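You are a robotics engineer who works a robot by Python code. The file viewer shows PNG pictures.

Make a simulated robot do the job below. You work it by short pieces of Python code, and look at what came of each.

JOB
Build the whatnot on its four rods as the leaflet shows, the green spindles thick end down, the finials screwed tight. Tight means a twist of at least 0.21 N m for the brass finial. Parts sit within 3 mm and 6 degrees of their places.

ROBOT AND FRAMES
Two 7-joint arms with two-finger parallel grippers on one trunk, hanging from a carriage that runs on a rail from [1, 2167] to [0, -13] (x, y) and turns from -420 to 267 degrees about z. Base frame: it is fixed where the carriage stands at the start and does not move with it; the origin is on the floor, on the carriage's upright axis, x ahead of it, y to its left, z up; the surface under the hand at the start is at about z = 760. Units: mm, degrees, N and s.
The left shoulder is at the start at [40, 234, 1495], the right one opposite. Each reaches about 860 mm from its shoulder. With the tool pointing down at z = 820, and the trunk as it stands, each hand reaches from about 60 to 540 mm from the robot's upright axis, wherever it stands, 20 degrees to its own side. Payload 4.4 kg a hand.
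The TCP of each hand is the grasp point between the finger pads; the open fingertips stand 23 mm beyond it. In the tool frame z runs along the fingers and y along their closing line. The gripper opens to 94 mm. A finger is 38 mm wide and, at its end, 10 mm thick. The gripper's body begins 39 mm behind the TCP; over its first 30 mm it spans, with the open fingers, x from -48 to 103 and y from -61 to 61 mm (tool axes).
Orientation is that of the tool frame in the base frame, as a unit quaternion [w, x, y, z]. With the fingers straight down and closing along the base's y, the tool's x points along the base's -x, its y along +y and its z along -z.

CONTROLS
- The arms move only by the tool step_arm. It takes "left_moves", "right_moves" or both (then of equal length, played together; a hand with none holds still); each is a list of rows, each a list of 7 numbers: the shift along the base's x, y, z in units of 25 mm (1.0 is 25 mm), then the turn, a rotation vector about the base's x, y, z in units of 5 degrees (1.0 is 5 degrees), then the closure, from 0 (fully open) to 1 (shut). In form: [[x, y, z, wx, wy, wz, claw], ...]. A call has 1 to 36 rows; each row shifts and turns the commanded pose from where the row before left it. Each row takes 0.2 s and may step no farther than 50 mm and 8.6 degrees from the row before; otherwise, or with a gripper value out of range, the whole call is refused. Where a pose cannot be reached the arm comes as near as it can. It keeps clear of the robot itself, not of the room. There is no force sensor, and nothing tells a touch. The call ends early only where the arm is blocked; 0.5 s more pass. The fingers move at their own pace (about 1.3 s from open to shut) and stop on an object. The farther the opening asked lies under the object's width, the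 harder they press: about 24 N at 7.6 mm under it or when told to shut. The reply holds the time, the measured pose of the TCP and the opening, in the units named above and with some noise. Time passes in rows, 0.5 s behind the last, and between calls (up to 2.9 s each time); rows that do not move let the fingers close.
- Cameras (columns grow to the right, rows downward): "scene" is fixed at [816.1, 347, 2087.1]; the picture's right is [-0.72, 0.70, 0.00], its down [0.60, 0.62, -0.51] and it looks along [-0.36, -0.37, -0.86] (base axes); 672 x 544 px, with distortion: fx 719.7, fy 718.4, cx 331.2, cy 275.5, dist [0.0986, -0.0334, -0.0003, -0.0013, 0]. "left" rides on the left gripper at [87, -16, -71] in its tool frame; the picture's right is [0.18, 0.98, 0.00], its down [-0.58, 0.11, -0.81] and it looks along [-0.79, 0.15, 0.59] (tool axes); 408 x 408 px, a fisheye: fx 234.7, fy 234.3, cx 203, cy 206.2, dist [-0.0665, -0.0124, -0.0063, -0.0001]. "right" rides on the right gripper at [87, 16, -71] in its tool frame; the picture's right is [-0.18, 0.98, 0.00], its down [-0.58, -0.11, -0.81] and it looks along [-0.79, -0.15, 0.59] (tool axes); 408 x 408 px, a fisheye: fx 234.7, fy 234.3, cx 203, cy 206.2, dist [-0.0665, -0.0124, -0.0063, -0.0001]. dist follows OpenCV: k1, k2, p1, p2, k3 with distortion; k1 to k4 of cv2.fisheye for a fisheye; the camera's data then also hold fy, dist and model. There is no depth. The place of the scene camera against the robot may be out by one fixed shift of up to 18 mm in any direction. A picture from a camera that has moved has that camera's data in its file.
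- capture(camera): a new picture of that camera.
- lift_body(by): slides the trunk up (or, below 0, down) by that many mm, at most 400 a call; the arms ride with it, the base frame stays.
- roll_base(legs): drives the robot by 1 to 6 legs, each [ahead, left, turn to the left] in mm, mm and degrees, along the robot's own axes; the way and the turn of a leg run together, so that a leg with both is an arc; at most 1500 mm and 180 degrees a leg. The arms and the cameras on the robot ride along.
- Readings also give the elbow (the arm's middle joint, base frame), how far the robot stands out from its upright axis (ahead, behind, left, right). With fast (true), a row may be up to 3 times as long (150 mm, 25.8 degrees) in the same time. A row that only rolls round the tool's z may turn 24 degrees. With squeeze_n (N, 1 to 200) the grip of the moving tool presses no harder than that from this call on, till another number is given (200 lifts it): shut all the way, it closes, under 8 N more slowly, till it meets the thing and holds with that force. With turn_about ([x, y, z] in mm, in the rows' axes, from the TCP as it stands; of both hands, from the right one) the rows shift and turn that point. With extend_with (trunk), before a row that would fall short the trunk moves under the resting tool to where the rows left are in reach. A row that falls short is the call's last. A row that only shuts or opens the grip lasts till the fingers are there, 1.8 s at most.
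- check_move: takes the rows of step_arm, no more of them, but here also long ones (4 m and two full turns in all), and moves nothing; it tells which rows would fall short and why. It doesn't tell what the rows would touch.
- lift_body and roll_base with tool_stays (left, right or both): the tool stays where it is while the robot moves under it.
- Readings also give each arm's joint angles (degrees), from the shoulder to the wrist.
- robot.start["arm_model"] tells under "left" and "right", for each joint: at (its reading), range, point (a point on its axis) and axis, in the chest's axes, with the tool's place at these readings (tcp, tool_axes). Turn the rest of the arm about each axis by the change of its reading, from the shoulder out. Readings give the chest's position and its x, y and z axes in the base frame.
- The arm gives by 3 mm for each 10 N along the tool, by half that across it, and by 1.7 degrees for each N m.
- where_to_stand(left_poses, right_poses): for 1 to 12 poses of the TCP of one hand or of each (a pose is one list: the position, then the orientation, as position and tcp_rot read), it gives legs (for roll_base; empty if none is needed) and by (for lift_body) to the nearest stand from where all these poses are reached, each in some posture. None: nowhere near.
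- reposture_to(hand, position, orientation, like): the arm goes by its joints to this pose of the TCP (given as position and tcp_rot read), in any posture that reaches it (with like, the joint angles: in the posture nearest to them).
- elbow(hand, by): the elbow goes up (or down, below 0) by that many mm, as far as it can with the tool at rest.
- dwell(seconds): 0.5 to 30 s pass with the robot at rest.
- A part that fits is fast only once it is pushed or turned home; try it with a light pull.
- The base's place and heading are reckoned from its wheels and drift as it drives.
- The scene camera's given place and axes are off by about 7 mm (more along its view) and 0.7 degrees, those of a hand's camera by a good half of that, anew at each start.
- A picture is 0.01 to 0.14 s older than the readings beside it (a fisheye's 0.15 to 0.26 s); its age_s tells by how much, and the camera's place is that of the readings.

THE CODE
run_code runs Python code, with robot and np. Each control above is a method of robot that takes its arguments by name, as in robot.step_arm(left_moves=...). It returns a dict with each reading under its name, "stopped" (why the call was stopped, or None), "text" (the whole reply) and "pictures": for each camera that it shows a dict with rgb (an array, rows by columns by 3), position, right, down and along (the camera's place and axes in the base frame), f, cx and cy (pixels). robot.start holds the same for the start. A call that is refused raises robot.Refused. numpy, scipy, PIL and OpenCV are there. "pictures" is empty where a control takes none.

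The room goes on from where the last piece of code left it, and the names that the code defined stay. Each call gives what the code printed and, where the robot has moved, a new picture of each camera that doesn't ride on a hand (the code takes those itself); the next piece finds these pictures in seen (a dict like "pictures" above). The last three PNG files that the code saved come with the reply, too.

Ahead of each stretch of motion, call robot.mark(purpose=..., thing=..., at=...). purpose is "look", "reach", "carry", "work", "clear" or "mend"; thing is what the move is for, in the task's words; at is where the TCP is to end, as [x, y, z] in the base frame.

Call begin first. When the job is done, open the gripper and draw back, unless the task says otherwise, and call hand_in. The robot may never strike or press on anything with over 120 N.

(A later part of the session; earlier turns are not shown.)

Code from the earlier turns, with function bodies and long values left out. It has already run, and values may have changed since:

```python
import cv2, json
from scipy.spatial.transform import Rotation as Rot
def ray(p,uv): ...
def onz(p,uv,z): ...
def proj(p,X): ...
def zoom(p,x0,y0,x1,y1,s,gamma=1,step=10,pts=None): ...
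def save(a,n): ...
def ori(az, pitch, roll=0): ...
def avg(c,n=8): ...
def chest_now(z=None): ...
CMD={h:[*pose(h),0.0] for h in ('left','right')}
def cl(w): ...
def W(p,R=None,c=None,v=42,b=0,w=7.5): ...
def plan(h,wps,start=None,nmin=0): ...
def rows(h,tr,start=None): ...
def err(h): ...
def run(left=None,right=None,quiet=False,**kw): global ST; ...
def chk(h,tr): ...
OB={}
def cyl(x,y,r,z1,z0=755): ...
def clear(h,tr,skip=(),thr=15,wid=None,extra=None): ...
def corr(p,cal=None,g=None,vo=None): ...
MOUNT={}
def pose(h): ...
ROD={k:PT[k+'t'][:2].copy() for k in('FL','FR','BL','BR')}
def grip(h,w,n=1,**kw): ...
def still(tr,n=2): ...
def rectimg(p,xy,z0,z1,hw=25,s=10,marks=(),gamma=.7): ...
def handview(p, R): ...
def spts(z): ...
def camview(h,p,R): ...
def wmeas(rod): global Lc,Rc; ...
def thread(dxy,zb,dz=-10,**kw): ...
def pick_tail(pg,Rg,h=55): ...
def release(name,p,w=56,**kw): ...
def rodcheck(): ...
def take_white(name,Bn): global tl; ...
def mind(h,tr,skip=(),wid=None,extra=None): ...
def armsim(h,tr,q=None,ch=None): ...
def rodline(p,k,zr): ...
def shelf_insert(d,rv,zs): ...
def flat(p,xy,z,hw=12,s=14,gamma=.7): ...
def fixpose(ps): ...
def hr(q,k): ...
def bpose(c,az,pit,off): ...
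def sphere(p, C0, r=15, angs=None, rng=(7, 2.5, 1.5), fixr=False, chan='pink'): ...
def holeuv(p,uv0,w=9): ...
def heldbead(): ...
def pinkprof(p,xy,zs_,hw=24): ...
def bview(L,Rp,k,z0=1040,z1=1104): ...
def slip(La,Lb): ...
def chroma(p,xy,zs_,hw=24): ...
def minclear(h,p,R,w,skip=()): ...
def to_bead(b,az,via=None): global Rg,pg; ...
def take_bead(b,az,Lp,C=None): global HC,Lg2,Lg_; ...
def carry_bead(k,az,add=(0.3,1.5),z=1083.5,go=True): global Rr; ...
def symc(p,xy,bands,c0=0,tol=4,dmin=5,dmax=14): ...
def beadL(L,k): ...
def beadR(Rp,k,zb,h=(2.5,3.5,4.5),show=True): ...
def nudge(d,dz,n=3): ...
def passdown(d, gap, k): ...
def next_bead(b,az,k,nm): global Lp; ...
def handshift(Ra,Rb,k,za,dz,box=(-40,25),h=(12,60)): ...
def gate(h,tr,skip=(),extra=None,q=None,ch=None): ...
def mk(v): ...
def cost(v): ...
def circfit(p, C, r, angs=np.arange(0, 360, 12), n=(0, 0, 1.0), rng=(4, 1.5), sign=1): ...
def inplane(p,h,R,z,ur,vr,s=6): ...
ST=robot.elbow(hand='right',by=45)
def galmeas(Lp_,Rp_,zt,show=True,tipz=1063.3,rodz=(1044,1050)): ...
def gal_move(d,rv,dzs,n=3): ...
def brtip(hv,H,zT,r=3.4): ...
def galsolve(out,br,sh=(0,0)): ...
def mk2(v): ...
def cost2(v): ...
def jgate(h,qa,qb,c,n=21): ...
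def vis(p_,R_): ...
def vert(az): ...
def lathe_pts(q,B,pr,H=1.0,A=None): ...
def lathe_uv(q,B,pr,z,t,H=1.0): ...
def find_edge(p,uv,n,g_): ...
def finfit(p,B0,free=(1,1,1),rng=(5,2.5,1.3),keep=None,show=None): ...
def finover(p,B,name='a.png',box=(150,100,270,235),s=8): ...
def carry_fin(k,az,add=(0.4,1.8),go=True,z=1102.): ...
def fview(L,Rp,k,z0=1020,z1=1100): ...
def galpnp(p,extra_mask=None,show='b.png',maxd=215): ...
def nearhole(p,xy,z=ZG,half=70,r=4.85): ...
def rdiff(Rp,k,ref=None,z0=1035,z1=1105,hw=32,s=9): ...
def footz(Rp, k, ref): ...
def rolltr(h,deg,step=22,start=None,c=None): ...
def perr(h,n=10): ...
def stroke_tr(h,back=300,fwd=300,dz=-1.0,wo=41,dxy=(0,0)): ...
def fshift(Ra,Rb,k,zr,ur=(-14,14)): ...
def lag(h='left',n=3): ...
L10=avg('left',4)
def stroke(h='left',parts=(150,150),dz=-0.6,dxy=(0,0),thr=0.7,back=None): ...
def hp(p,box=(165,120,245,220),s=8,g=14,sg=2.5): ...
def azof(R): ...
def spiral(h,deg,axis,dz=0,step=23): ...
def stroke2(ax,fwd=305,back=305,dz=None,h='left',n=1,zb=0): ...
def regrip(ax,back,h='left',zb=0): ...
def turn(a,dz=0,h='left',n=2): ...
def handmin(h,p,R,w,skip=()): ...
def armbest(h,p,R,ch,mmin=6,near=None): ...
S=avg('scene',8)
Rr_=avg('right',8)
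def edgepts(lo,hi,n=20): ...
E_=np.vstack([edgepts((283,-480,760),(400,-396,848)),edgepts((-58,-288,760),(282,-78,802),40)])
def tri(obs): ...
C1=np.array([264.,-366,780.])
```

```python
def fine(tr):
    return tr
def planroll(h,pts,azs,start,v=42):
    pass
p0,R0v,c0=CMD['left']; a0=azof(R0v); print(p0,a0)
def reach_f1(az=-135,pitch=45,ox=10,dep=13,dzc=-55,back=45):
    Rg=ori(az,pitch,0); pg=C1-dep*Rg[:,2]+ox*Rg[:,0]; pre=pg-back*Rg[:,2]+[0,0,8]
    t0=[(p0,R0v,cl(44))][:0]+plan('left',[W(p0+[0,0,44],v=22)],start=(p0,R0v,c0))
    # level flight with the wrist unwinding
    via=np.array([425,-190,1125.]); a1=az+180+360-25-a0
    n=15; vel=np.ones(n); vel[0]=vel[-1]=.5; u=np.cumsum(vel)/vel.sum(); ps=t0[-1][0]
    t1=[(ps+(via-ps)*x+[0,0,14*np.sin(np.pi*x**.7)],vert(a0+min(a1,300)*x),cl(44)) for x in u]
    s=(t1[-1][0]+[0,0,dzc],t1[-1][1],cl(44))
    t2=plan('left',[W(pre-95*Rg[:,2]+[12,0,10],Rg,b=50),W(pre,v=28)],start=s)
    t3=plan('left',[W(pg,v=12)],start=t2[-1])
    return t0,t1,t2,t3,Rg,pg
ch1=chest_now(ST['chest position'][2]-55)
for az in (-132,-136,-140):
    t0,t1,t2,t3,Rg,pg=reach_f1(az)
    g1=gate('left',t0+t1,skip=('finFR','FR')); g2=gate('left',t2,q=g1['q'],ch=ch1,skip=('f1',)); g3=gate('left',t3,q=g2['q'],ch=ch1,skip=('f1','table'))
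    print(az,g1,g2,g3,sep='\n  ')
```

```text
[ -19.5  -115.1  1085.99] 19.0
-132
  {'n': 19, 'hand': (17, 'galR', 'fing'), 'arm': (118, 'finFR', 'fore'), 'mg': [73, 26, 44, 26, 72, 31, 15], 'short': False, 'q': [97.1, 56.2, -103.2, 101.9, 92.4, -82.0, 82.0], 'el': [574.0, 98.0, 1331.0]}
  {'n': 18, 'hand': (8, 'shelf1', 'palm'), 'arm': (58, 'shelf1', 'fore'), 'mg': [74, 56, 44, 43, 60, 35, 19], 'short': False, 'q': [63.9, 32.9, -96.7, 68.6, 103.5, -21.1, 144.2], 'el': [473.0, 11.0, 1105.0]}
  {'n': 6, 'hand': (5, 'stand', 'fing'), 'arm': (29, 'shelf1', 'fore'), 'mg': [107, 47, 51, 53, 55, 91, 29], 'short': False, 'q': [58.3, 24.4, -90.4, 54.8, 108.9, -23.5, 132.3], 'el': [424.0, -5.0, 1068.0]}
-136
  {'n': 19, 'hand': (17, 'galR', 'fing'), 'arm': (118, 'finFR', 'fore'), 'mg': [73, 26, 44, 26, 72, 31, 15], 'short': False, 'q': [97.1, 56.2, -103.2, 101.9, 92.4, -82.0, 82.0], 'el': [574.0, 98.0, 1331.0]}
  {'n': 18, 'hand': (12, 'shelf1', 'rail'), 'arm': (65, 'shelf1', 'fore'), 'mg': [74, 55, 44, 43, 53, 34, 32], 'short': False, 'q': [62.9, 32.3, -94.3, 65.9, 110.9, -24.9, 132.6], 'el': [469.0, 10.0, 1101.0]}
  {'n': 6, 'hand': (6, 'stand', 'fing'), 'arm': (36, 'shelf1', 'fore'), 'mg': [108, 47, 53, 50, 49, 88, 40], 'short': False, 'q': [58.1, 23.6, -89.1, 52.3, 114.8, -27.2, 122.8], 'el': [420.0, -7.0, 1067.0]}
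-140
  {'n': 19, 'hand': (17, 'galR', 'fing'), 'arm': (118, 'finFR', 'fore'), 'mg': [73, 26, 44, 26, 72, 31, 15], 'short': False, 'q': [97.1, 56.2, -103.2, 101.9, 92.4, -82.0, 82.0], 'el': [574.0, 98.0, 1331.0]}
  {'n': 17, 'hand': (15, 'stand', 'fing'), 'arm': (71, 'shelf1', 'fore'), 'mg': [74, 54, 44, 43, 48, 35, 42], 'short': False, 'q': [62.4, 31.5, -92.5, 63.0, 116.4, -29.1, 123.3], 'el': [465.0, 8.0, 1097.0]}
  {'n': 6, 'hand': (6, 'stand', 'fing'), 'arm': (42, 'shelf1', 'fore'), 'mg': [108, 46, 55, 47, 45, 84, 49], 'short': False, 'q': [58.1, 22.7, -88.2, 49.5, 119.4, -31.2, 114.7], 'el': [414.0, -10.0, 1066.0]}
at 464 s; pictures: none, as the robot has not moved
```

```python
def heldpts(Rg,pg,B):
    th=np.linspace(0,2*np.pi,16)[:-1]; X=np.vstack([np.c_[r*np.cos(th),r*np.sin(th),np.full(15,z)] for z,r in [(0,12.5),(5,12),(20,15.5),(30,11),(42,3)]])+B
    return {'part':np.repeat((X-pg)@Rg,2,0)}
for dzc in (0,-55):
    ch1=chest_now(ST['chest position'][2]+dzc)
    t0,t1,t2,t3,Rg,pg=reach_f1(-140,dzc=dzc)
    t3=[(a,b,cl(41)) for a,b,c in t3]
    g1=gate('left',t0+t1,skip=('finFR','FR')); g2=gate('left',t2,q=g1['q'],ch=ch1,skip=('f1',)); g3=gate('left',t3,q=g2['q'],ch=ch1,skip=('f1','table'))
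    print(dzc,g2,g3,sep='\n  ')
    B0=C1-[0,0,20]; HX=heldpts(Rg,pg,B0); off=pg-B0
    for az2 in (-140,-150,-160):
        Rb=ori(az2,45); pb=np.r_[ROD['BL'],1067]+Rb@Rg.T@off
        t4=plan('left',[W(pg+[4,3,30],v=15,b=15),W(pg+[50,35,110],b=50),W([345,-300,1095],Rb,b=50),W(pb+[22,-8,14],b=12),W(pb,v=12)],start=(pg,Rg,cl(31)))
        g4=gate('left',t4,q=g3['q'],ch=ch1,skip=('f1','table','BL'),extra=HX); print('   ',az2,g4)
        t5=plan('left',[W(np.r_[ROD['BL'],1090],vert(az2+180-15))],start=(pb-[0,0,11],Rb,cl(41))); g5=gate('left',t5,q=g4['q'],ch=ch1,skip=('BL',)); print('      ',g5)
```

```text
0
  {'n': 17, 'hand': (15, 'stand', 'fing'), 'arm': (71, 'shelf1', 'fore'), 'mg': [74, 49, 44, 43, 42, 35, 51], 'short': False, 'q': [56.0, 26.0, -87.7, 51.4, 121.6, -30.7, 110.9], 'el': [432.0, 7.0, 1115.0]}
  {'n': 6, 'hand': (8, 'stand', 'rail'), 'arm': (41, 'shelf1', 'fore'), 'mg': [114, 37, 60, 28, 38, 79, 62], 'short': False, 'q': [52.7, 13.6, -80.9, 30.0, 125.8, -36.2, 97.3], 'el': [357.0, -16.0, 1088.0]}
    -140 {'n': 15, 'hand': (9, 'stand', 'rail'), 'arm': (43, 'shelf1', 'fore'), 'mg': [55, 38, 6, 32, 39, 80, 2], 'short': False, 'q': [114.9, 36.3, -141.1, 109.8, 109.0, -5.9, 170.0], 'el': [501.0, 19.0, 1419.0]}
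       {'n': 8, 'hand': (8, 'galL', 'fing'), 'arm': (132, 'galL', 'fore'), 'mg': [53, 41, 6, 35, 46, 65, 2], 'short': False, 'q': [116.7, 17.7, -140.4, 96.3, 118.0, -49.9, 159.4], 'el': [401.0, -44.0, 1451.0]}
    -150 {'n': 15, 'hand': (9, 'stand', 'rail'), 'arm': (43, 'shelf1', 'fore'), 'mg': [82, 38, 45, 32, 39, 71, 16], 'short': False, 'q': [87.4, 48.3, -101.5, 105.8, 101.9, -34.6, 155.7], 'el': [548.0, 52.0, 1291.0]}
       {'n': 8, 'hand': (8, 'galL', 'fing'), 'arm': (137, 'galL', 'fore'), 'mg': [70, 52, 33, 39, 63, 45, 14], 'short': False, 'q': [100.3, 29.2, -114.1, 96.3, 97.4, -70.3, 156.8], 'el': [463.0, -34.0, 1358.0]}
    -160 {'n': 15, 'hand': (9, 'stand', 'rail'), 'arm': (43, 'shelf1', 'fore'), 'mg': [87, 38, 52, 32, 39, 61, 34], 'short': False, 'q': [83.0, 47.4, -95.1, 101.4, 111.7, -43.0, 138.3], 'el': [544.0, 48.0, 1273.0]}
       {'n': 8, 'hand': (8, 'galL', 'fing'), 'arm': (141, 'galL', 'fore'), 'mg': [72, 53, 36, 43, 54, 43, 25], 'short': False, 'q': [98.3, 29.9, -111.1, 96.3, 95.6, -72.5, 147.1], 'el': [466.0, -33.0, 1347.0]}
-55
  {'n': 17, 'hand': (15, 'stand', 'fing'), 'arm': (71, 'shelf1', 'fore'), 'mg': [74, 54, 44, 43, 48, 35, 42], 'short': False, 'q': [62.4, 31.5, -92.5, 63.0, 116.4, -29.1, 123.3], 'el': [465.0, 8.0, 1097.0]}
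  {'n': 6, 'hand': (8, 'stand', 'rail'), 'arm': (42, 'shelf1', 'fore'), 'mg': [108, 46, 55, 47, 45, 84, 49], 'short': False, 'q': [58.1, 22.7, -88.2, 49.5, 119.4, -31.2, 114.7], 'el': [414.0, -10.0, 1066.0]}
    -140 {'n': 15, 'hand': (9, 'stand', 'rail'), 'arm': (43, 'shelf1', 'fore'), 'mg': [52, 47, 12, 33, 45, 75, 2], 'short': False, 'q': [118.2, 40.5, -134.7, 111.5, 110.8, -14.8, 169.9], 'el': [516.0, 43.0, 1376.0]}
       {'n': 8, 'hand': (8, 'galL', 'fing'), 'arm': (132, 'galL', 'fore'), 'mg': [49, 43, 11, 34, 44, 58, 3], 'short': False, 'q': [120.7, 20.5, -136.0, 97.1, 119.7, -56.7, 158.4], 'el': [413.0, -26.0, 1418.0]}
    -150 {'n': 15, 'hand': (9, 'stand', 'rail'), 'arm': (43, 'shelf1', 'fore'), 'mg': [78, 47, 48, 37, 45, 67, 14], 'short': False, 'q': [92.1, 49.2, -98.8, 107.4, 104.7, -39.6, 158.0], 'el': [551.0, 56.0, 1260.0]}
       {'n': 8, 'hand': (8, 'galL', 'fing'), 'arm': (137, 'galL', 'fore'), 'mg': [66, 53, 36, 37, 61, 40, 13], 'short': False, 'q': [104.4, 30.2, -110.8, 97.1, 101.1, -75.5, 156.0], 'el': [467.0, -26.0, 1328.0]}
    -160 {'n': 15, 'hand': (9, 'stand', 'rail'), 'arm': (43, 'shelf1', 'fore'), 'mg': [82, 47, 51, 41, 41, 58, 30], 'short': False, 'q': [88.2, 48.2, -93.4, 103.0, 113.9, -47.0, 141.6], 'el': [547.0, 50.0, 1244.0]}
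       {'n': 8, 'hand': (8, 'galL', 'fing'), 'arm': (141, 'galL', 'fore'), 'mg': [67, 54, 39, 42, 52, 38, 26], 'short': False, 'q': [102.7, 30.8, -108.3, 97.1, 99.6, -77.2, 146.4], 'el': [469.0, -25.0, 1319.0]}
at 464 s; pictures: none, as the robot has not moved
```

```python
t0,t1,t2,t3,Rg,pg=reach_f1(-140,dzc=-55)
pr,Rr,cr=CMD['right']; Rr2=Rot.from_euler('z',-17,degrees=True).as_matrix()@Rr
cam=pr+Rr@MOUNT['right'][0]; pr2=cam-Rr2@MOUNT['right'][0]
trr=plan('right',[W(pr2,Rr2,w=2.5)]); gr=gate('right',trr); print(pr2,gr)
print(gate('right',[(pr2-[0,0,55],Rr2,cr)],q=gr['q'],ch=chest_now(1254)))
print(robot.check_move(left_moves=rows('left',t0+t1))['text'])
assert gr['hand'][0]>30 and not gr['short'] and min(gr['mg'])>4
run(left=t0,quiet=True)
robot.mark(purpose='reach',thing='third brass finial, behind the whatnot',at=list(pg))
run(left=t1,right=[tuple(CMD['right'])]*3+trr)
```

```text
[-140.01 -435.97 1110.  ] {'n': 8, 'hand': (108, 'wallb', 'wrist'), 'arm': (122, 'wallb', 'fore'), 'mg': [93, 57, 76, 51, 63, 11, 61], 'short': False, 'q': [76.7, 33.6, -70.1, 53.4, 101.4, -98.2, -98.7], 'el': [-332.0, -188.0, 1244.0]}
{'n': 1, 'hand': (108, 'wallb', 'wrist'), 'arm': (122, 'wallb', 'fore'), 'mg': [93, 57, 77, 51, 63, 17, 73], 'short': False, 'q': [76.7, 33.6, -70.1, 53.4, 101.4, -98.2, -98.7], 'el': [-332.0, -188.0, 1189.0]}
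every row is in reach
Traceback (most recent call last):
  File "code232", line 10, in <module>
    run(left=t1,right=[tuple(CMD['right'])]*3+trr)
    ~~~^^^^^^^^^^^^^^^^^^^^^^^^^^^^^^^^^^^^^^^^^^^
  File "code15", line 40, in run
    r=robot.step_arm(**{h+'_moves':rows(h,t[i:i+36]) for h,t in T.items()},**kw); ST=r
Refused: row 1 steps farther than a row can; nothing moved
at 465 s; pictures: scene
```

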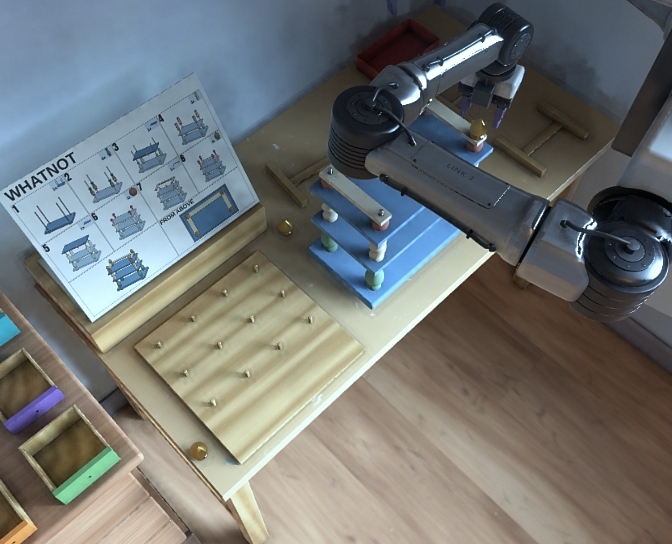

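```python
ps,Rs_,cs=CMD['left']; via=np.array([425,-190,1125.]); tot=255
n=31; vel=np.ones(n); vel[0]=vel[-1]=.5; u=np.cumsum(vel)/vel.sum()
t1=[(ps+(via-ps)*x+[0,0,14*np.sin(np.pi*x**.7)],vert(a0+tot*x),cl(42)) for x in u]
pre=pg-45*Rg[:,2]+[0,0,8]
s=(via+[0,0,-55],t1[-1][1],cl(42))
t2=plan('left',[W(pre-95*Rg[:,2]+[12,0,10],Rg,b=50),W(pre,v=28)],start=s)
g1=gate('left',t1,skip=('FR',)); ch1=chest_now(ST['chest position'][2]-55); g2=gate('left',t2,q=g1['q'],ch=ch1,skip=('f1',)); print(g1,g2,sep='\n')
clear('left',[t1[-1],s]+t2,thr=30,skip=('f1',))
assert g1['hand'][0]>8 and g2['hand'][0]>10 and not g1['short'] and not g2['short']
run(left=t1,right=[tuple(CMD['right'])]*3+trr)
r=robot.lift_body(by=-55); ST=r; print(r['text'])
for h in CMD: CMD[h][0]=CMD[h][0]+[0,0,-55]
print(err('left'),err('right'))
t2=plan('left',[W(pre-95*Rg[:,2]+[12,0,10],Rg,b=50),W(pre,v=28)]); print(gate('left',t2,skip=('f1',))); chk('left',t2)
```

```text
{'n': 31, 'hand': (15, 'finFR', 'fing'), 'arm': (157, 'finFR', 'fore'), 'mg': [74, 27, 45, 26, 72, 31, 19], 'short': False, 'q': [96.0, 56.4, -101.7, 101.9, 91.9, -82.7, 37.0], 'el': [575.0, 98.0, 1327.0]}
{'n': 23, 'hand': (15, 'stand', 'fing'), 'arm': (71, 'shelf1', 'fore'), 'mg': [75, 54, 45, 43, 43, 33, 45], 'short': False, 'q': [64.3, 31.3, -96.5, 63.0, 121.0, -27.4, 121.3], 'el': [465.0, 4.0, 1106.0]}
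clear: {('shelf1', 'rail'): (16.6, 23), ('shelf1', 'palm'): (18.1, 24), ('stand', 'fing'): (13.1, 24), ('leaf0', 'fing'): (28.0, 24)}
left 31 rows [424.2, -194.1, 1123.3] err [-0.46 -3.12 -1.99] [-0.21  0.3   0.27] w 42.1 q [94.7, 56.3, -100.8, 101.4, 91.3, -82.4, 37.1] el [577.1, 95.7, 1326.1] chest 1311.3 t 471.9
right 31 rows [-140.8, -437.5, 1110.2] err [ 0.4  -0.26  1.35] [-0.18  0.06  0.17] w 90.1 q [76.3, 33.5, -69.5, 53.4, 100.8, -98.3, -98.8] el [-332.6, -187.8, 1244.6] chest 1311.3 t 471.9
time_s: 473.2
left_position: [425.2, -194.3, 1067.5]
left_tcp_rot: [0.001, 0.681, 0.733, -0.004]
left_gripper_width: 42.1
left_joint angles: [94.7, 56.2, -100.9, 101.5, 91.3, -82.3, 37.1]
left_elbow: [576.0, 97.6, 1271.6]
right_position: [-140.9, -437.3, 1056.0]
right_tcp_rot: [0.226, -0.34, 0.909, 0.083]
right_gripper_width: 90.1
right_joint angles: [76.5, 33.6, -70.0, 53.4, 101.2, -98.1, -99.0]
right_elbow: [-329.6, -190.2, 1191.4]
trunk travel left (down, up): [-393.0, 377.0]
robot x, y, heading: [3.6, 251.9, -77.9]
stands out: [737.0, 94.0, 604.0, 491.0]
chest position: [0.1, 250.7, 1258.9]
chest axes: [[0.2094, -0.9778, 0.0003], [0.9778, 0.2094, 0.0], [-0.0001, 0.0003, 1.0]]
(array([-0.4 , -3.66, -1.96]), array([-0.29,  0.26,  0.14])) (array([-0.41, -0.93,  2.03]), array([-0.1 ,  0.07,  0.17]))
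{'n': 23, 'hand': (15, 'stand', 'fing'), 'arm': (71, 'shelf1', 'fore'), 'mg': [76, 54, 46, 43, 44, 33, 44], 'short': False, 'q': [63.4, 31.4, -95.6, 63.0, 120.1, -27.4, 121.3], 'el': [465.0, 4.0, 1106.0]}
check: every row is in reach
at 473 s; pictures: scene
```

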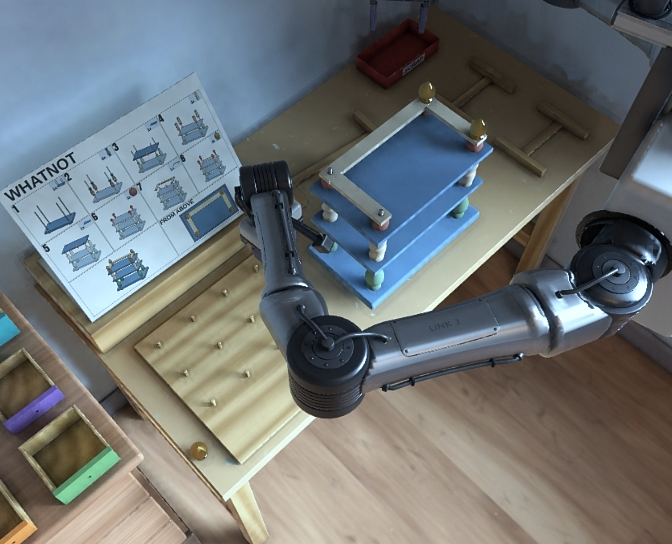

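```python
E0=np.array([-0.4,-3.2,-1.5])
t2=plan('left',[W(pre-95*Rg[:,2]+[12,0,10]-E0,Rg,b=50),W(pre-E0,v=26)])
run(left=still(t2,3))
L=avg('left',6); Rr3=avg('right',6); RO3=Rr3; S=avg('scene',6)
save(np.hstack([cv2.resize(np.asarray(L['rgb']).astype(np.float32),None,fx=2,fy=2),cv2.resize(np.asarray(Rr3['rgb']).astype(np.float32),None,fx=2,fy=2)]),'b.png')
u=proj(corr(L),C1[None])[0].astype(int); print(u)
finover(L,C1-[0,0,20],box=(u[0]-60,max(0,u[1]-60),u[0]+60,u[1]+60))
```

```text
left 26 rows [291.7, -344.6, 835.1] err [-0.92 -3.16 -2.44] [0.27 0.02 0.  ] w 42.1 q [63.2, 31.3, -94.8, 62.7, 119.0, -28.2, 122.1] el [465.2, 4.6, 1103.8] chest 1258.4 t 478.4
[198 139]
at 478 s; pictures: scene, b.png, a.png
```

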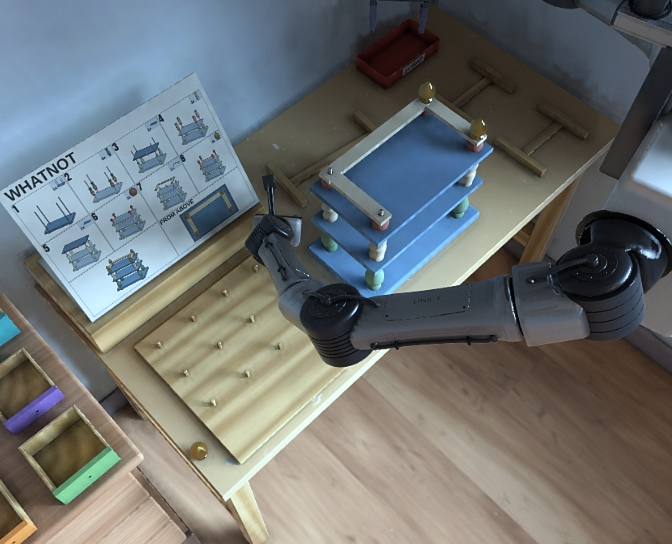

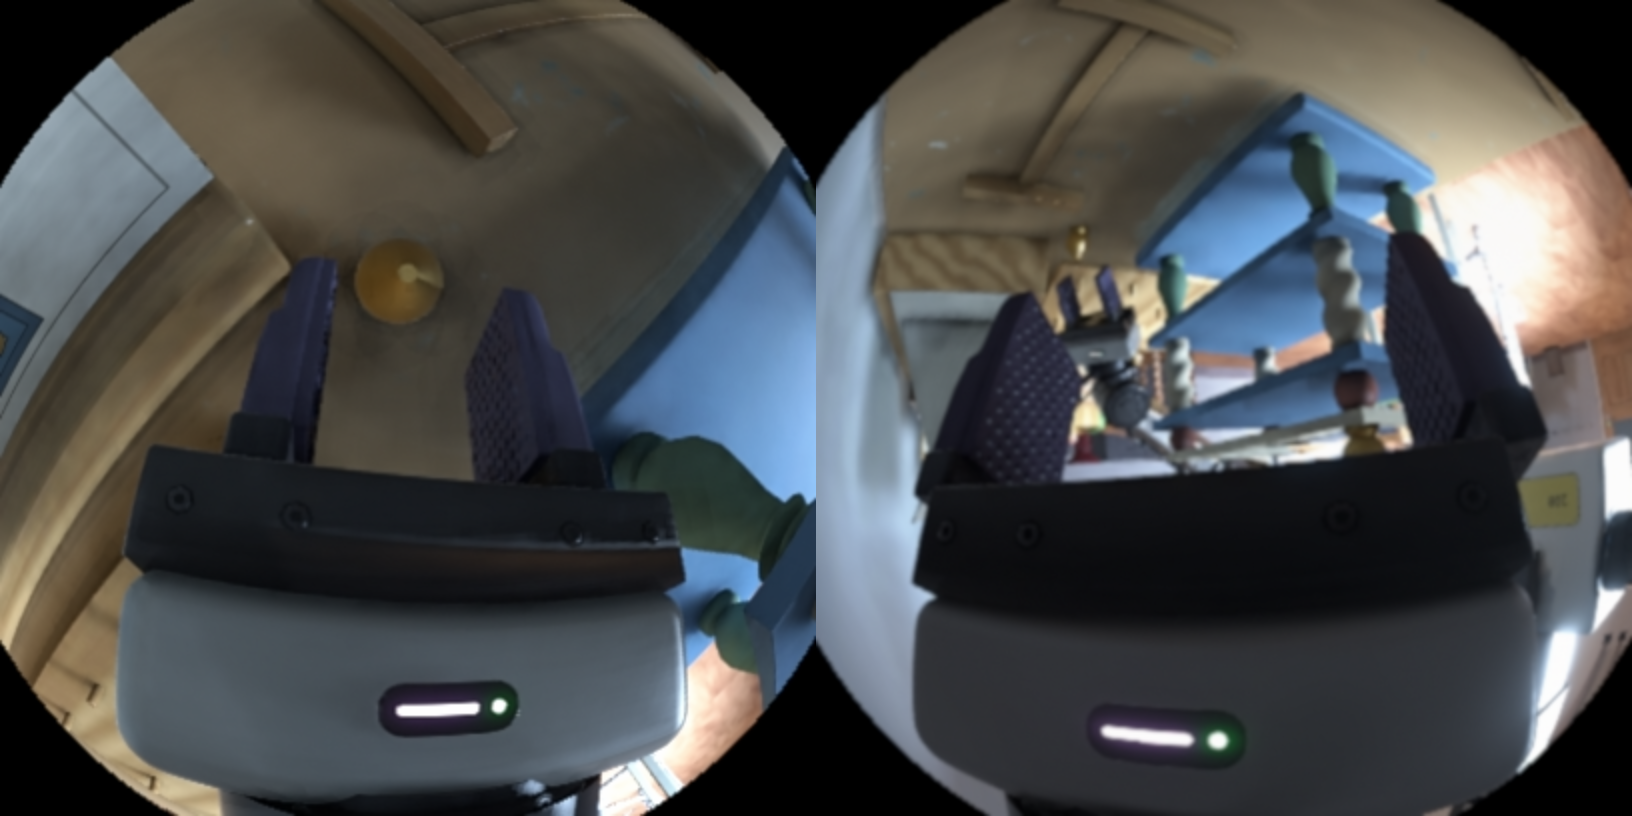

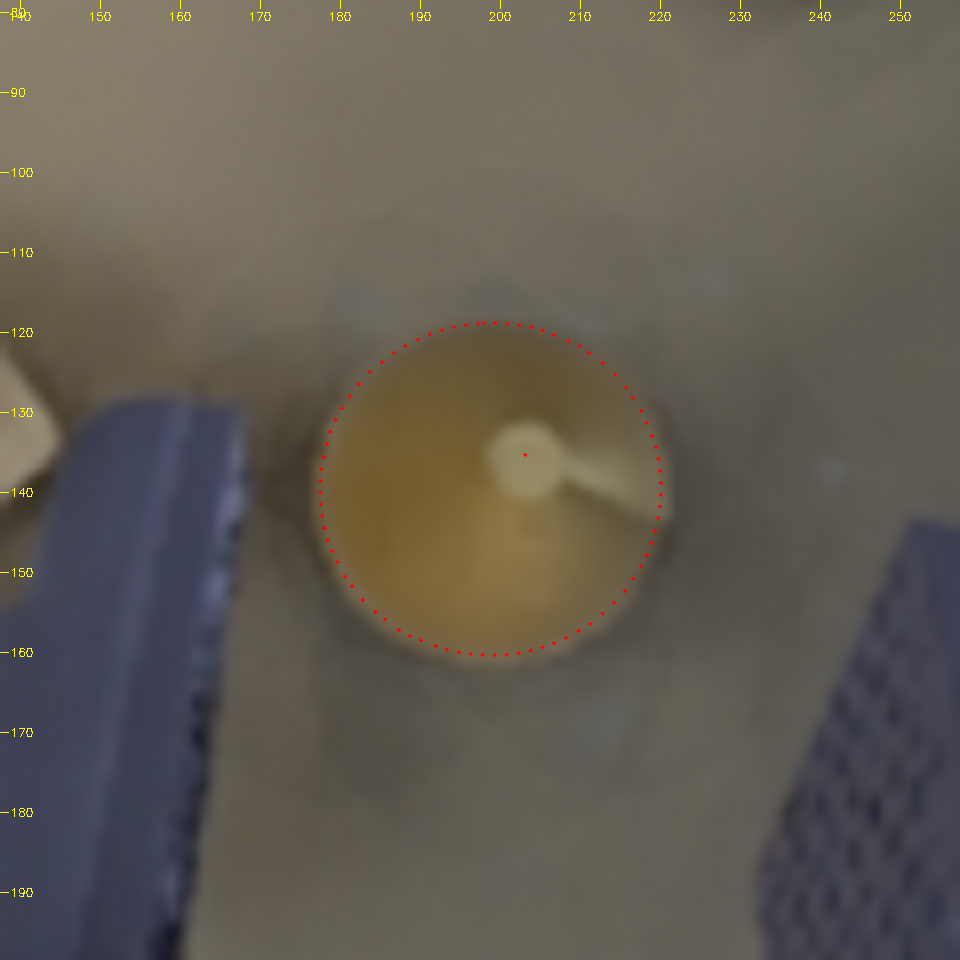

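```python
q=corr(L); print('corner bottom',onz(q,np.array([145,133.5]),760),'top',onz(q,np.array([124.5,109.5]),844),'leaf',onz(q,np.array([106,89.]),848))
Bc=onz(q,proj(q,C1[None])[0]+[0.5,0.8],780); print(Bc,onz(q,np.array([203.4,136]),802.6))
C1=Bc; pg=C1-13*Rg[:,2]+10*Rg[:,0]; e=err('left')[0]; E0=np.array([e[0]*.8,e[1],-1.8]); print(pg,E0)
t3=plan('left',[W(pg-14*Rg[:,2]+[0,0,2]-E0,c=cl(41),v=16,b=5),W(pg-E0,v=9)])
tt=[(a+E0,b,c) for a,b,c in t3]; print(gate('left',tt,skip=('f1','table'))); clear('left',tt,thr=16)
run(left=still(t3,3))
L=avg('left',6); print(pose('left')[0]-pg)
def toolB(Rg,dep=13,ox=10): return dep*Rg[:,2]-ox*Rg[:,0]-np.array([0,0,20.])
u=proj(corr(L),C1[None])[0].astype(int)
finover(handview(L,Rg),toolB(Rg),box=(u[0]-70,u[1]-60,u[0]+60,u[1]+60))
Rr3=avg('right',6); save(zoom(Rr3,90,90,200,200,9,.7),'b.png')
```

```text
corner bottom [ 289.08 -399.35  760.  ] top [ 290.14 -399.3   844.  ] leaf [ 289.98 -412.91  848.  ]
[ 264.12 -365.32  780.  ] [ 264.17 -365.59  802.6 ]
[ 265.75 -363.96  796.26] [-0.74 -3.16 -1.8 ]
{'n': 5, 'hand': (8, 'stand', 'fing'), 'arm': (42, 'shelf1', 'fore'), 'mg': [108, 46, 53, 48, 42, 85, 51], 'short': False, 'q': [58.4, 22.9, -90.1, 49.6, 121.9, -30.2, 113.5], 'el': [415.0, -12.0, 1071.0]}
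clear: {('f1', 'fing'): (4.1, 4), ('stand', 'fing'): (8.1, 4), ('stand', 'rail'): (6.1, 4), ('table', 'fing'): (6.6, 4), ('stand', 'palm'): (13.7, 4)}
left 8 rows [266.8, -363.5, 794.7] err [-2.37 -3.64 -1.81] [ 0.32 -0.05  0.01] w 42.1 q [58.3, 22.7, -89.6, 49.2, 121.2, -30.8, 114.0] el [415.3, -12.8, 1073.5] chest 1258.4 t 480.1
[-1.63 -0.48 -0.01]
at 480 s; pictures: scene, a.png, b.png
```

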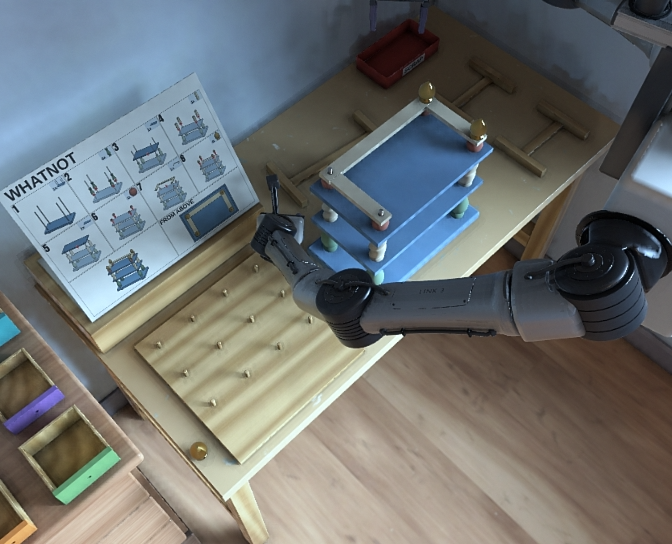

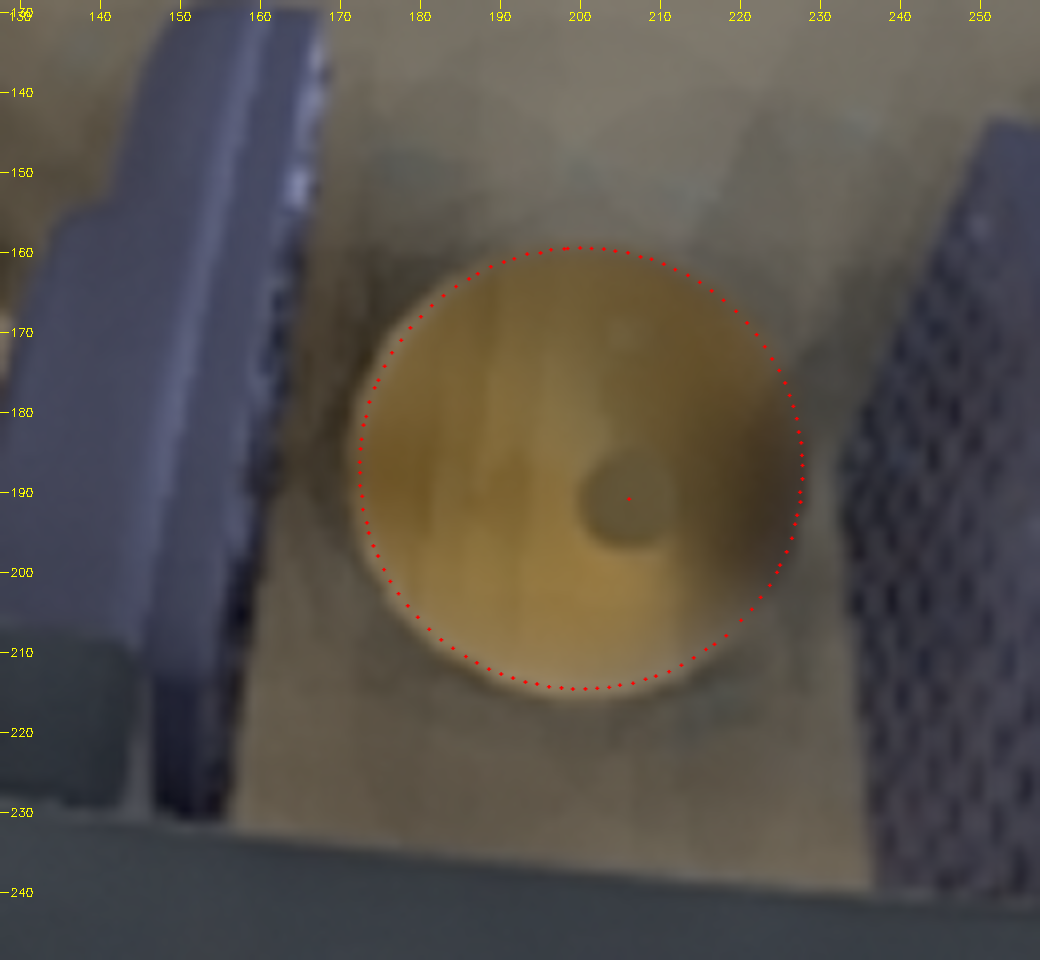

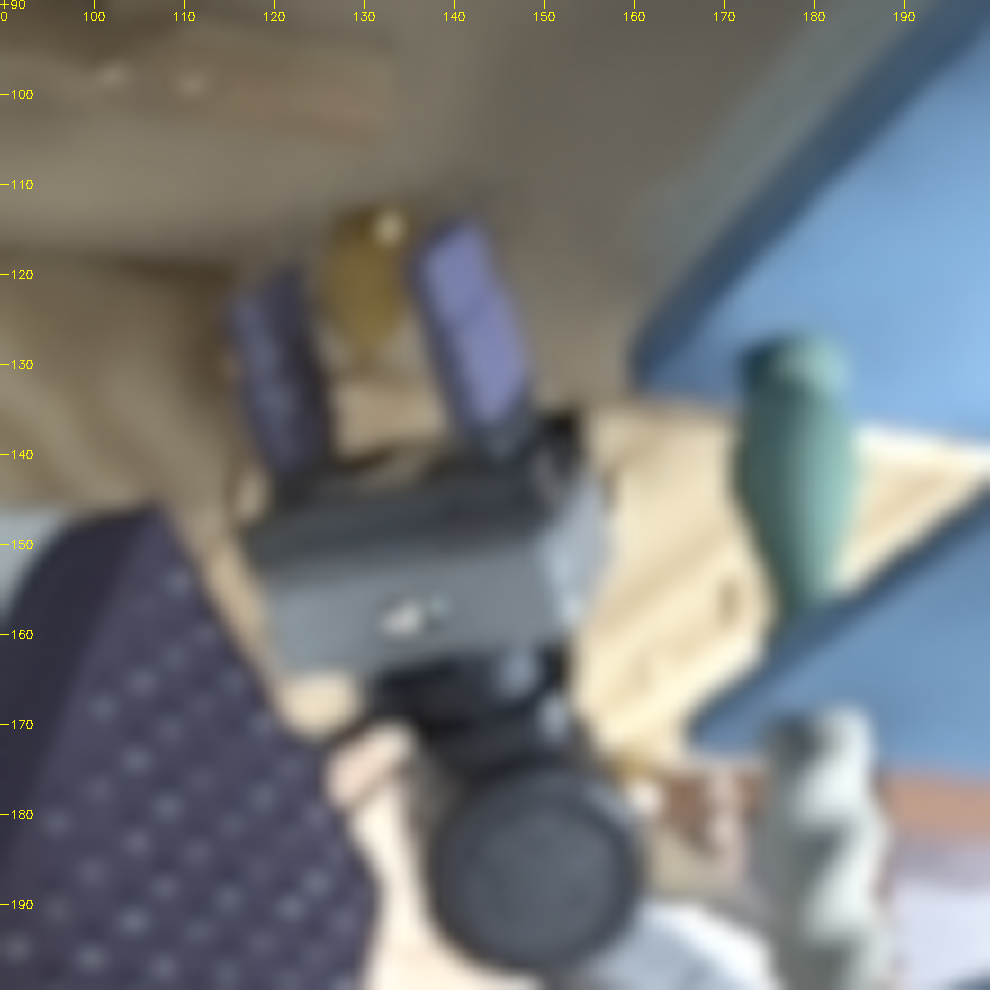

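```python
grip('left',10)
Lg=avg('left',8); pgA=pose('left')[0]; OB.pop('f1',None)
finover(handview(Lg,Rg),toolB(Rg),box=(u[0]-70,u[1]-60,u[0]+60,u[1]+60))
off=-toolB(Rg); HX=heldpts(Rg,off,np.zeros(3))
az2=-155; Rb=ori(az2,45); offb=Rb@Rg.T@off; dirb=np.array([np.cos(np.radians(az2)),np.sin(np.radians(az2)),0])
pb=np.r_[ROD['BL'],1068]+offb; ph=pb-27*dirb; print(pb,ph)
p=CMD['left'][0]+E0
t4=plan('left',[W(p+[5,5,26],v=13,b=13),W(p+[58,42,105],v=30,b=50),W([352,-285,1075],Rb,b=55),W(ph+[22,5,10],b=12),W(ph,v=12)],start=(p,Rg,cl(10)))
t4w=[(a,b,cl(31)) for a,b,c in t4]
print(gate('left',t4w[1:],extra=HX,skip=('table',))); clear('left',t4w,thr=22,extra=HX)
```

```text
left 1 rows [267.0, -364.6, 794.3] err [-1.22 -3.28 -3.52] [ 0.26 -0.02  0.29] w 31.2 q [58.3, 22.6, -89.7, 49.2, 121.1, -30.5, 114.3] el [413.9, -11.5, 1068.6] chest 1258.4 t 480.9
[ 241.54 -247.47 1104.26] [ 266.01 -236.06 1104.26]
{'n': 14, 'hand': (12, 'BL', 'part'), 'arm': (47, 'shelf1', 'fore'), 'mg': [80, 49, 49, 37, 43, 66, 26], 'short': False, 'q': [90.3, 52.7, -96.8, 106.7, 111.9, -43.5, 145.7], 'el': [563.0, 74.0, 1256.0]}
clear: {('table', 'fing'): (12.6, 0), ('stand', 'fing'): (13.3, 0), ('base', 'rail'): (21.8, 0), ('stand', 'rail'): (7.2, 0), ('stand', 'palm'): (17.9, 0), ('table', 'part'): (6.1, 0), ('shelf1', 'palm'): (17.4, 1), ('shelf1', 'rail'): (16.2, 3), ('galB', 'part'): (15.0, 14), ('BL', 'part'): (11.8, 14), ('galL', 'part'): (15.0, 14), ('galL', 'fing'): (21.6, 14)}
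at 481 s; pictures: scene, a.png
```

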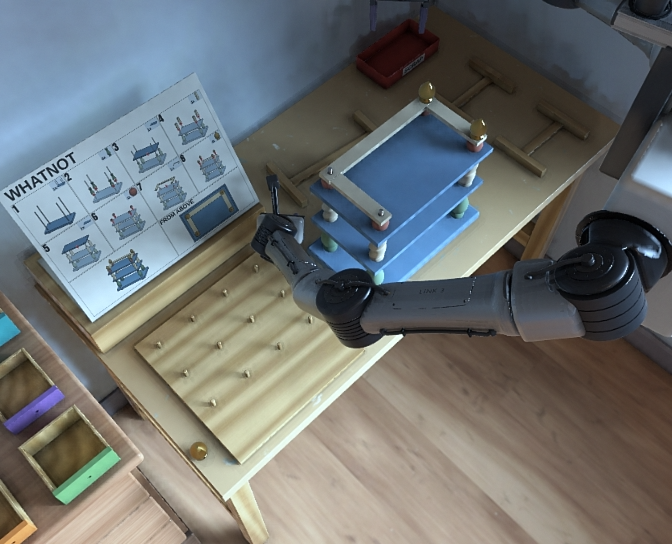

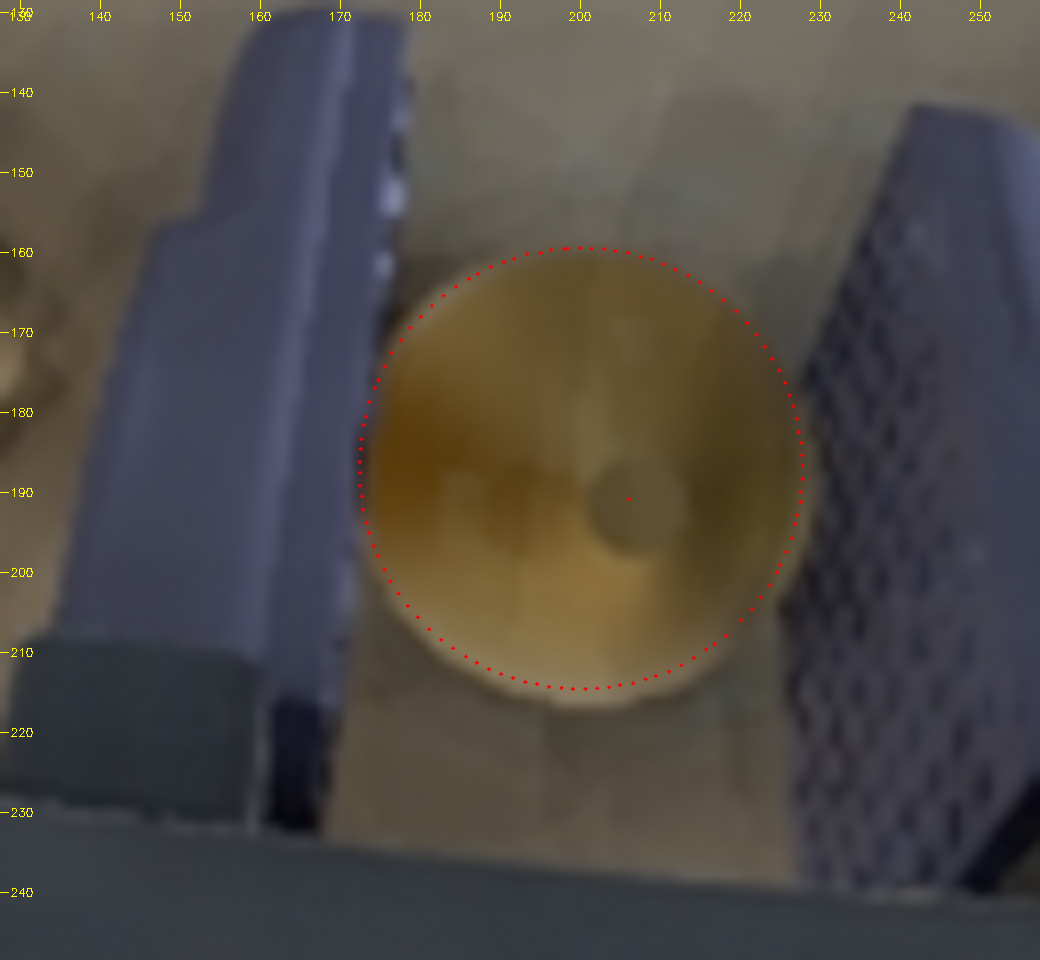

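```python
pr,Rr,cr=CMD['right']; azr=np.degrees(np.arctan2(Rr[1,2],Rr[0,2])); Rr2=ori(azr,54,180)
cam=pr+Rr@MOUNT['right'][0]; pr2=cam-Rr2@MOUNT['right'][0]
trr=plan('right',[W(pr2,Rr2,w=1.5)]); gr=gate('right',trr); print(pr2,gr)
assert gr['hand'][0]>30 and not gr['short'] and min(gr['mg'])>4
robot.mark(purpose='carry',thing='brass finial to the back left rod',at=list(pb-[0,0,12]))
run(left=still([(a-E0,b,c) for a,b,c in t4],3),right=[tuple(CMD['right'])]*3+trr)
Lh=avg('left',8); Rh=avg('right',8); Sh=avg('scene',6); print(pose('left')[0]-ph)
finover(handview(Lh,Rg),toolB(Rg),box=(140,95,270,225))
save(np.hstack([rectimg(Rh,ROD['BL'],1020,1130,hw=45,s=6),rectimg(Sh,ROD['BL'],1020,1130,hw=45,s=6)]),'b.png')
```

```text
[-138.49 -434.65 1070.52] {'n': 7, 'hand': (96, 'wallb', 'wrist'), 'arm': (111, 'wallb', 'fore'), 'mg': [94, 56, 77, 47, 57, 13, 72], 'short': False, 'q': [76.2, 32.6, -67.3, 49.4, 106.8, -101.7, -100.1], 'el': [-326.0, -192.0, 1191.0]}
left 18 rows [267.0, -236.9, 1103.2] err [-0.84 -4.9  -2.45] [ 0.5  -0.    0.39] w 31.1 q [91.8, 52.3, -98.6, 106.2, 113.2, -43.1, 145.6] el [563.4, 71.9, 1258.9] chest 1256.2 t 484.6
right 18 rows [-140.6, -436.4, 1070.9] err [0.08 0.53 2.1 ] [0.05 0.17 0.18] w 90.1 q [76.8, 32.0, -67.5, 48.1, 106.6, -102.3, -100.6] el [-323.4, -195.4, 1192.8] chest 1256.2 t 484.6
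[-0.1  -1.74 -0.65]
at 485 s; pictures: scene, a.png, b.png
```

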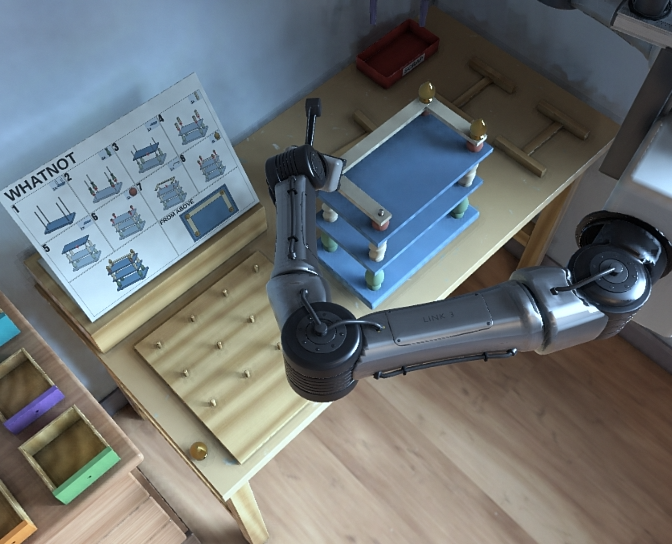

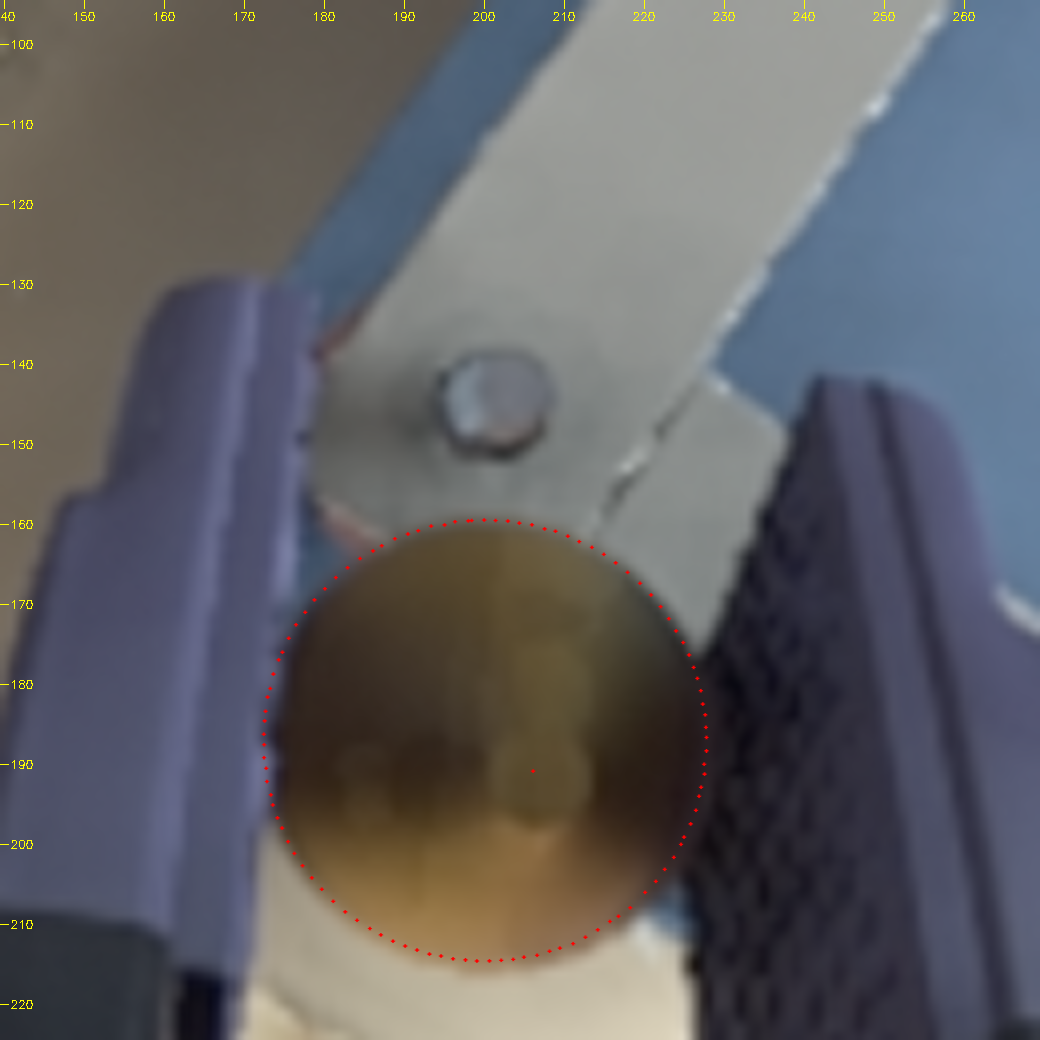

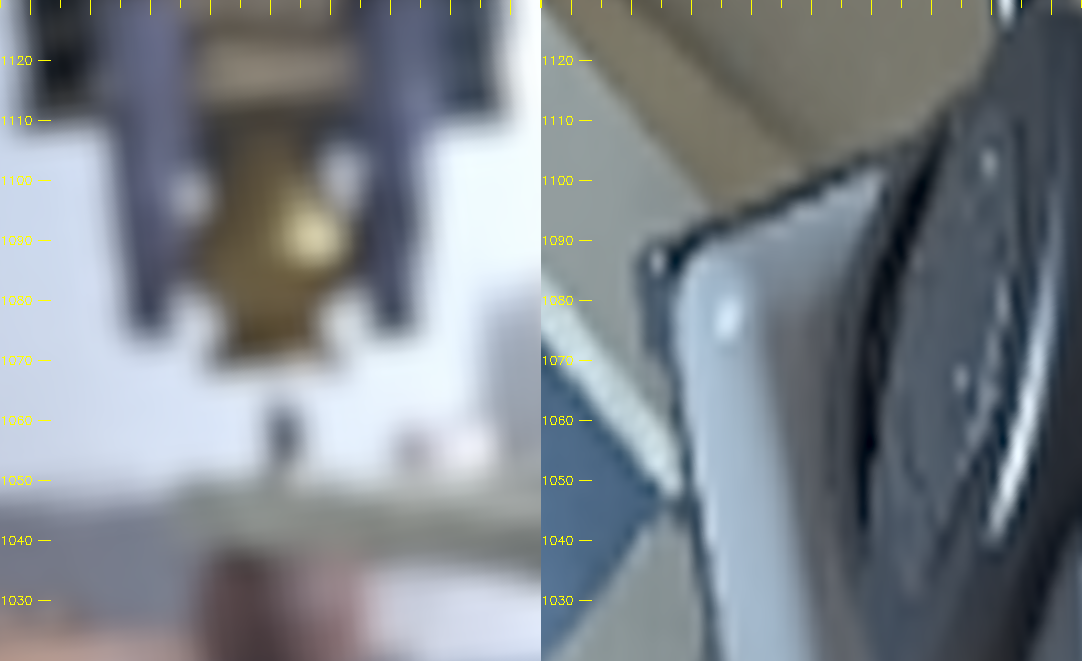

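```python
q=corr(Lh); tcp=pose('left')[0]
save(zoom(Lh,185,130,220,160,24,.7,step=5),'a.png')
save(cv2.resize(np.asarray(Lh['rgb'],np.float32),None,fx=2.5,fy=2.5),'b.png')
zf=1067.7
bulb=onz(q,np.array([201.0,187.9]),zf+20); tip=onz(q,np.array([207.0,191.8]),zf+42.6); rod=onz(q,np.array([202.0,143.6]),1063.2); hole=onz(q,np.array([201.3,145.2]),1051.5)
print(tcp,bulb,tip,rod,hole,ROD['BL'])
qg=corr(Lg); print('at the pick',onz(qg,np.array([201.0,187.9]),780),onz(qg,np.array([207.0,191.8]),802.6),pgA)
```

```text
[ 265.91 -237.8  1103.62] [ 264.14 -237.92 1087.7 ] [ 264.13 -238.28 1110.3 ] [ 239.28 -249.62 1063.2 ] [ 238.62 -248.69 1051.5 ] [ 239.62 -248.37]
at the pick [ 263.67 -364.93  780.  ] [ 263.71 -365.22  802.6 ] [ 265.27 -364.08  794.54]
at 485 s; pictures: a.png, b.png
```

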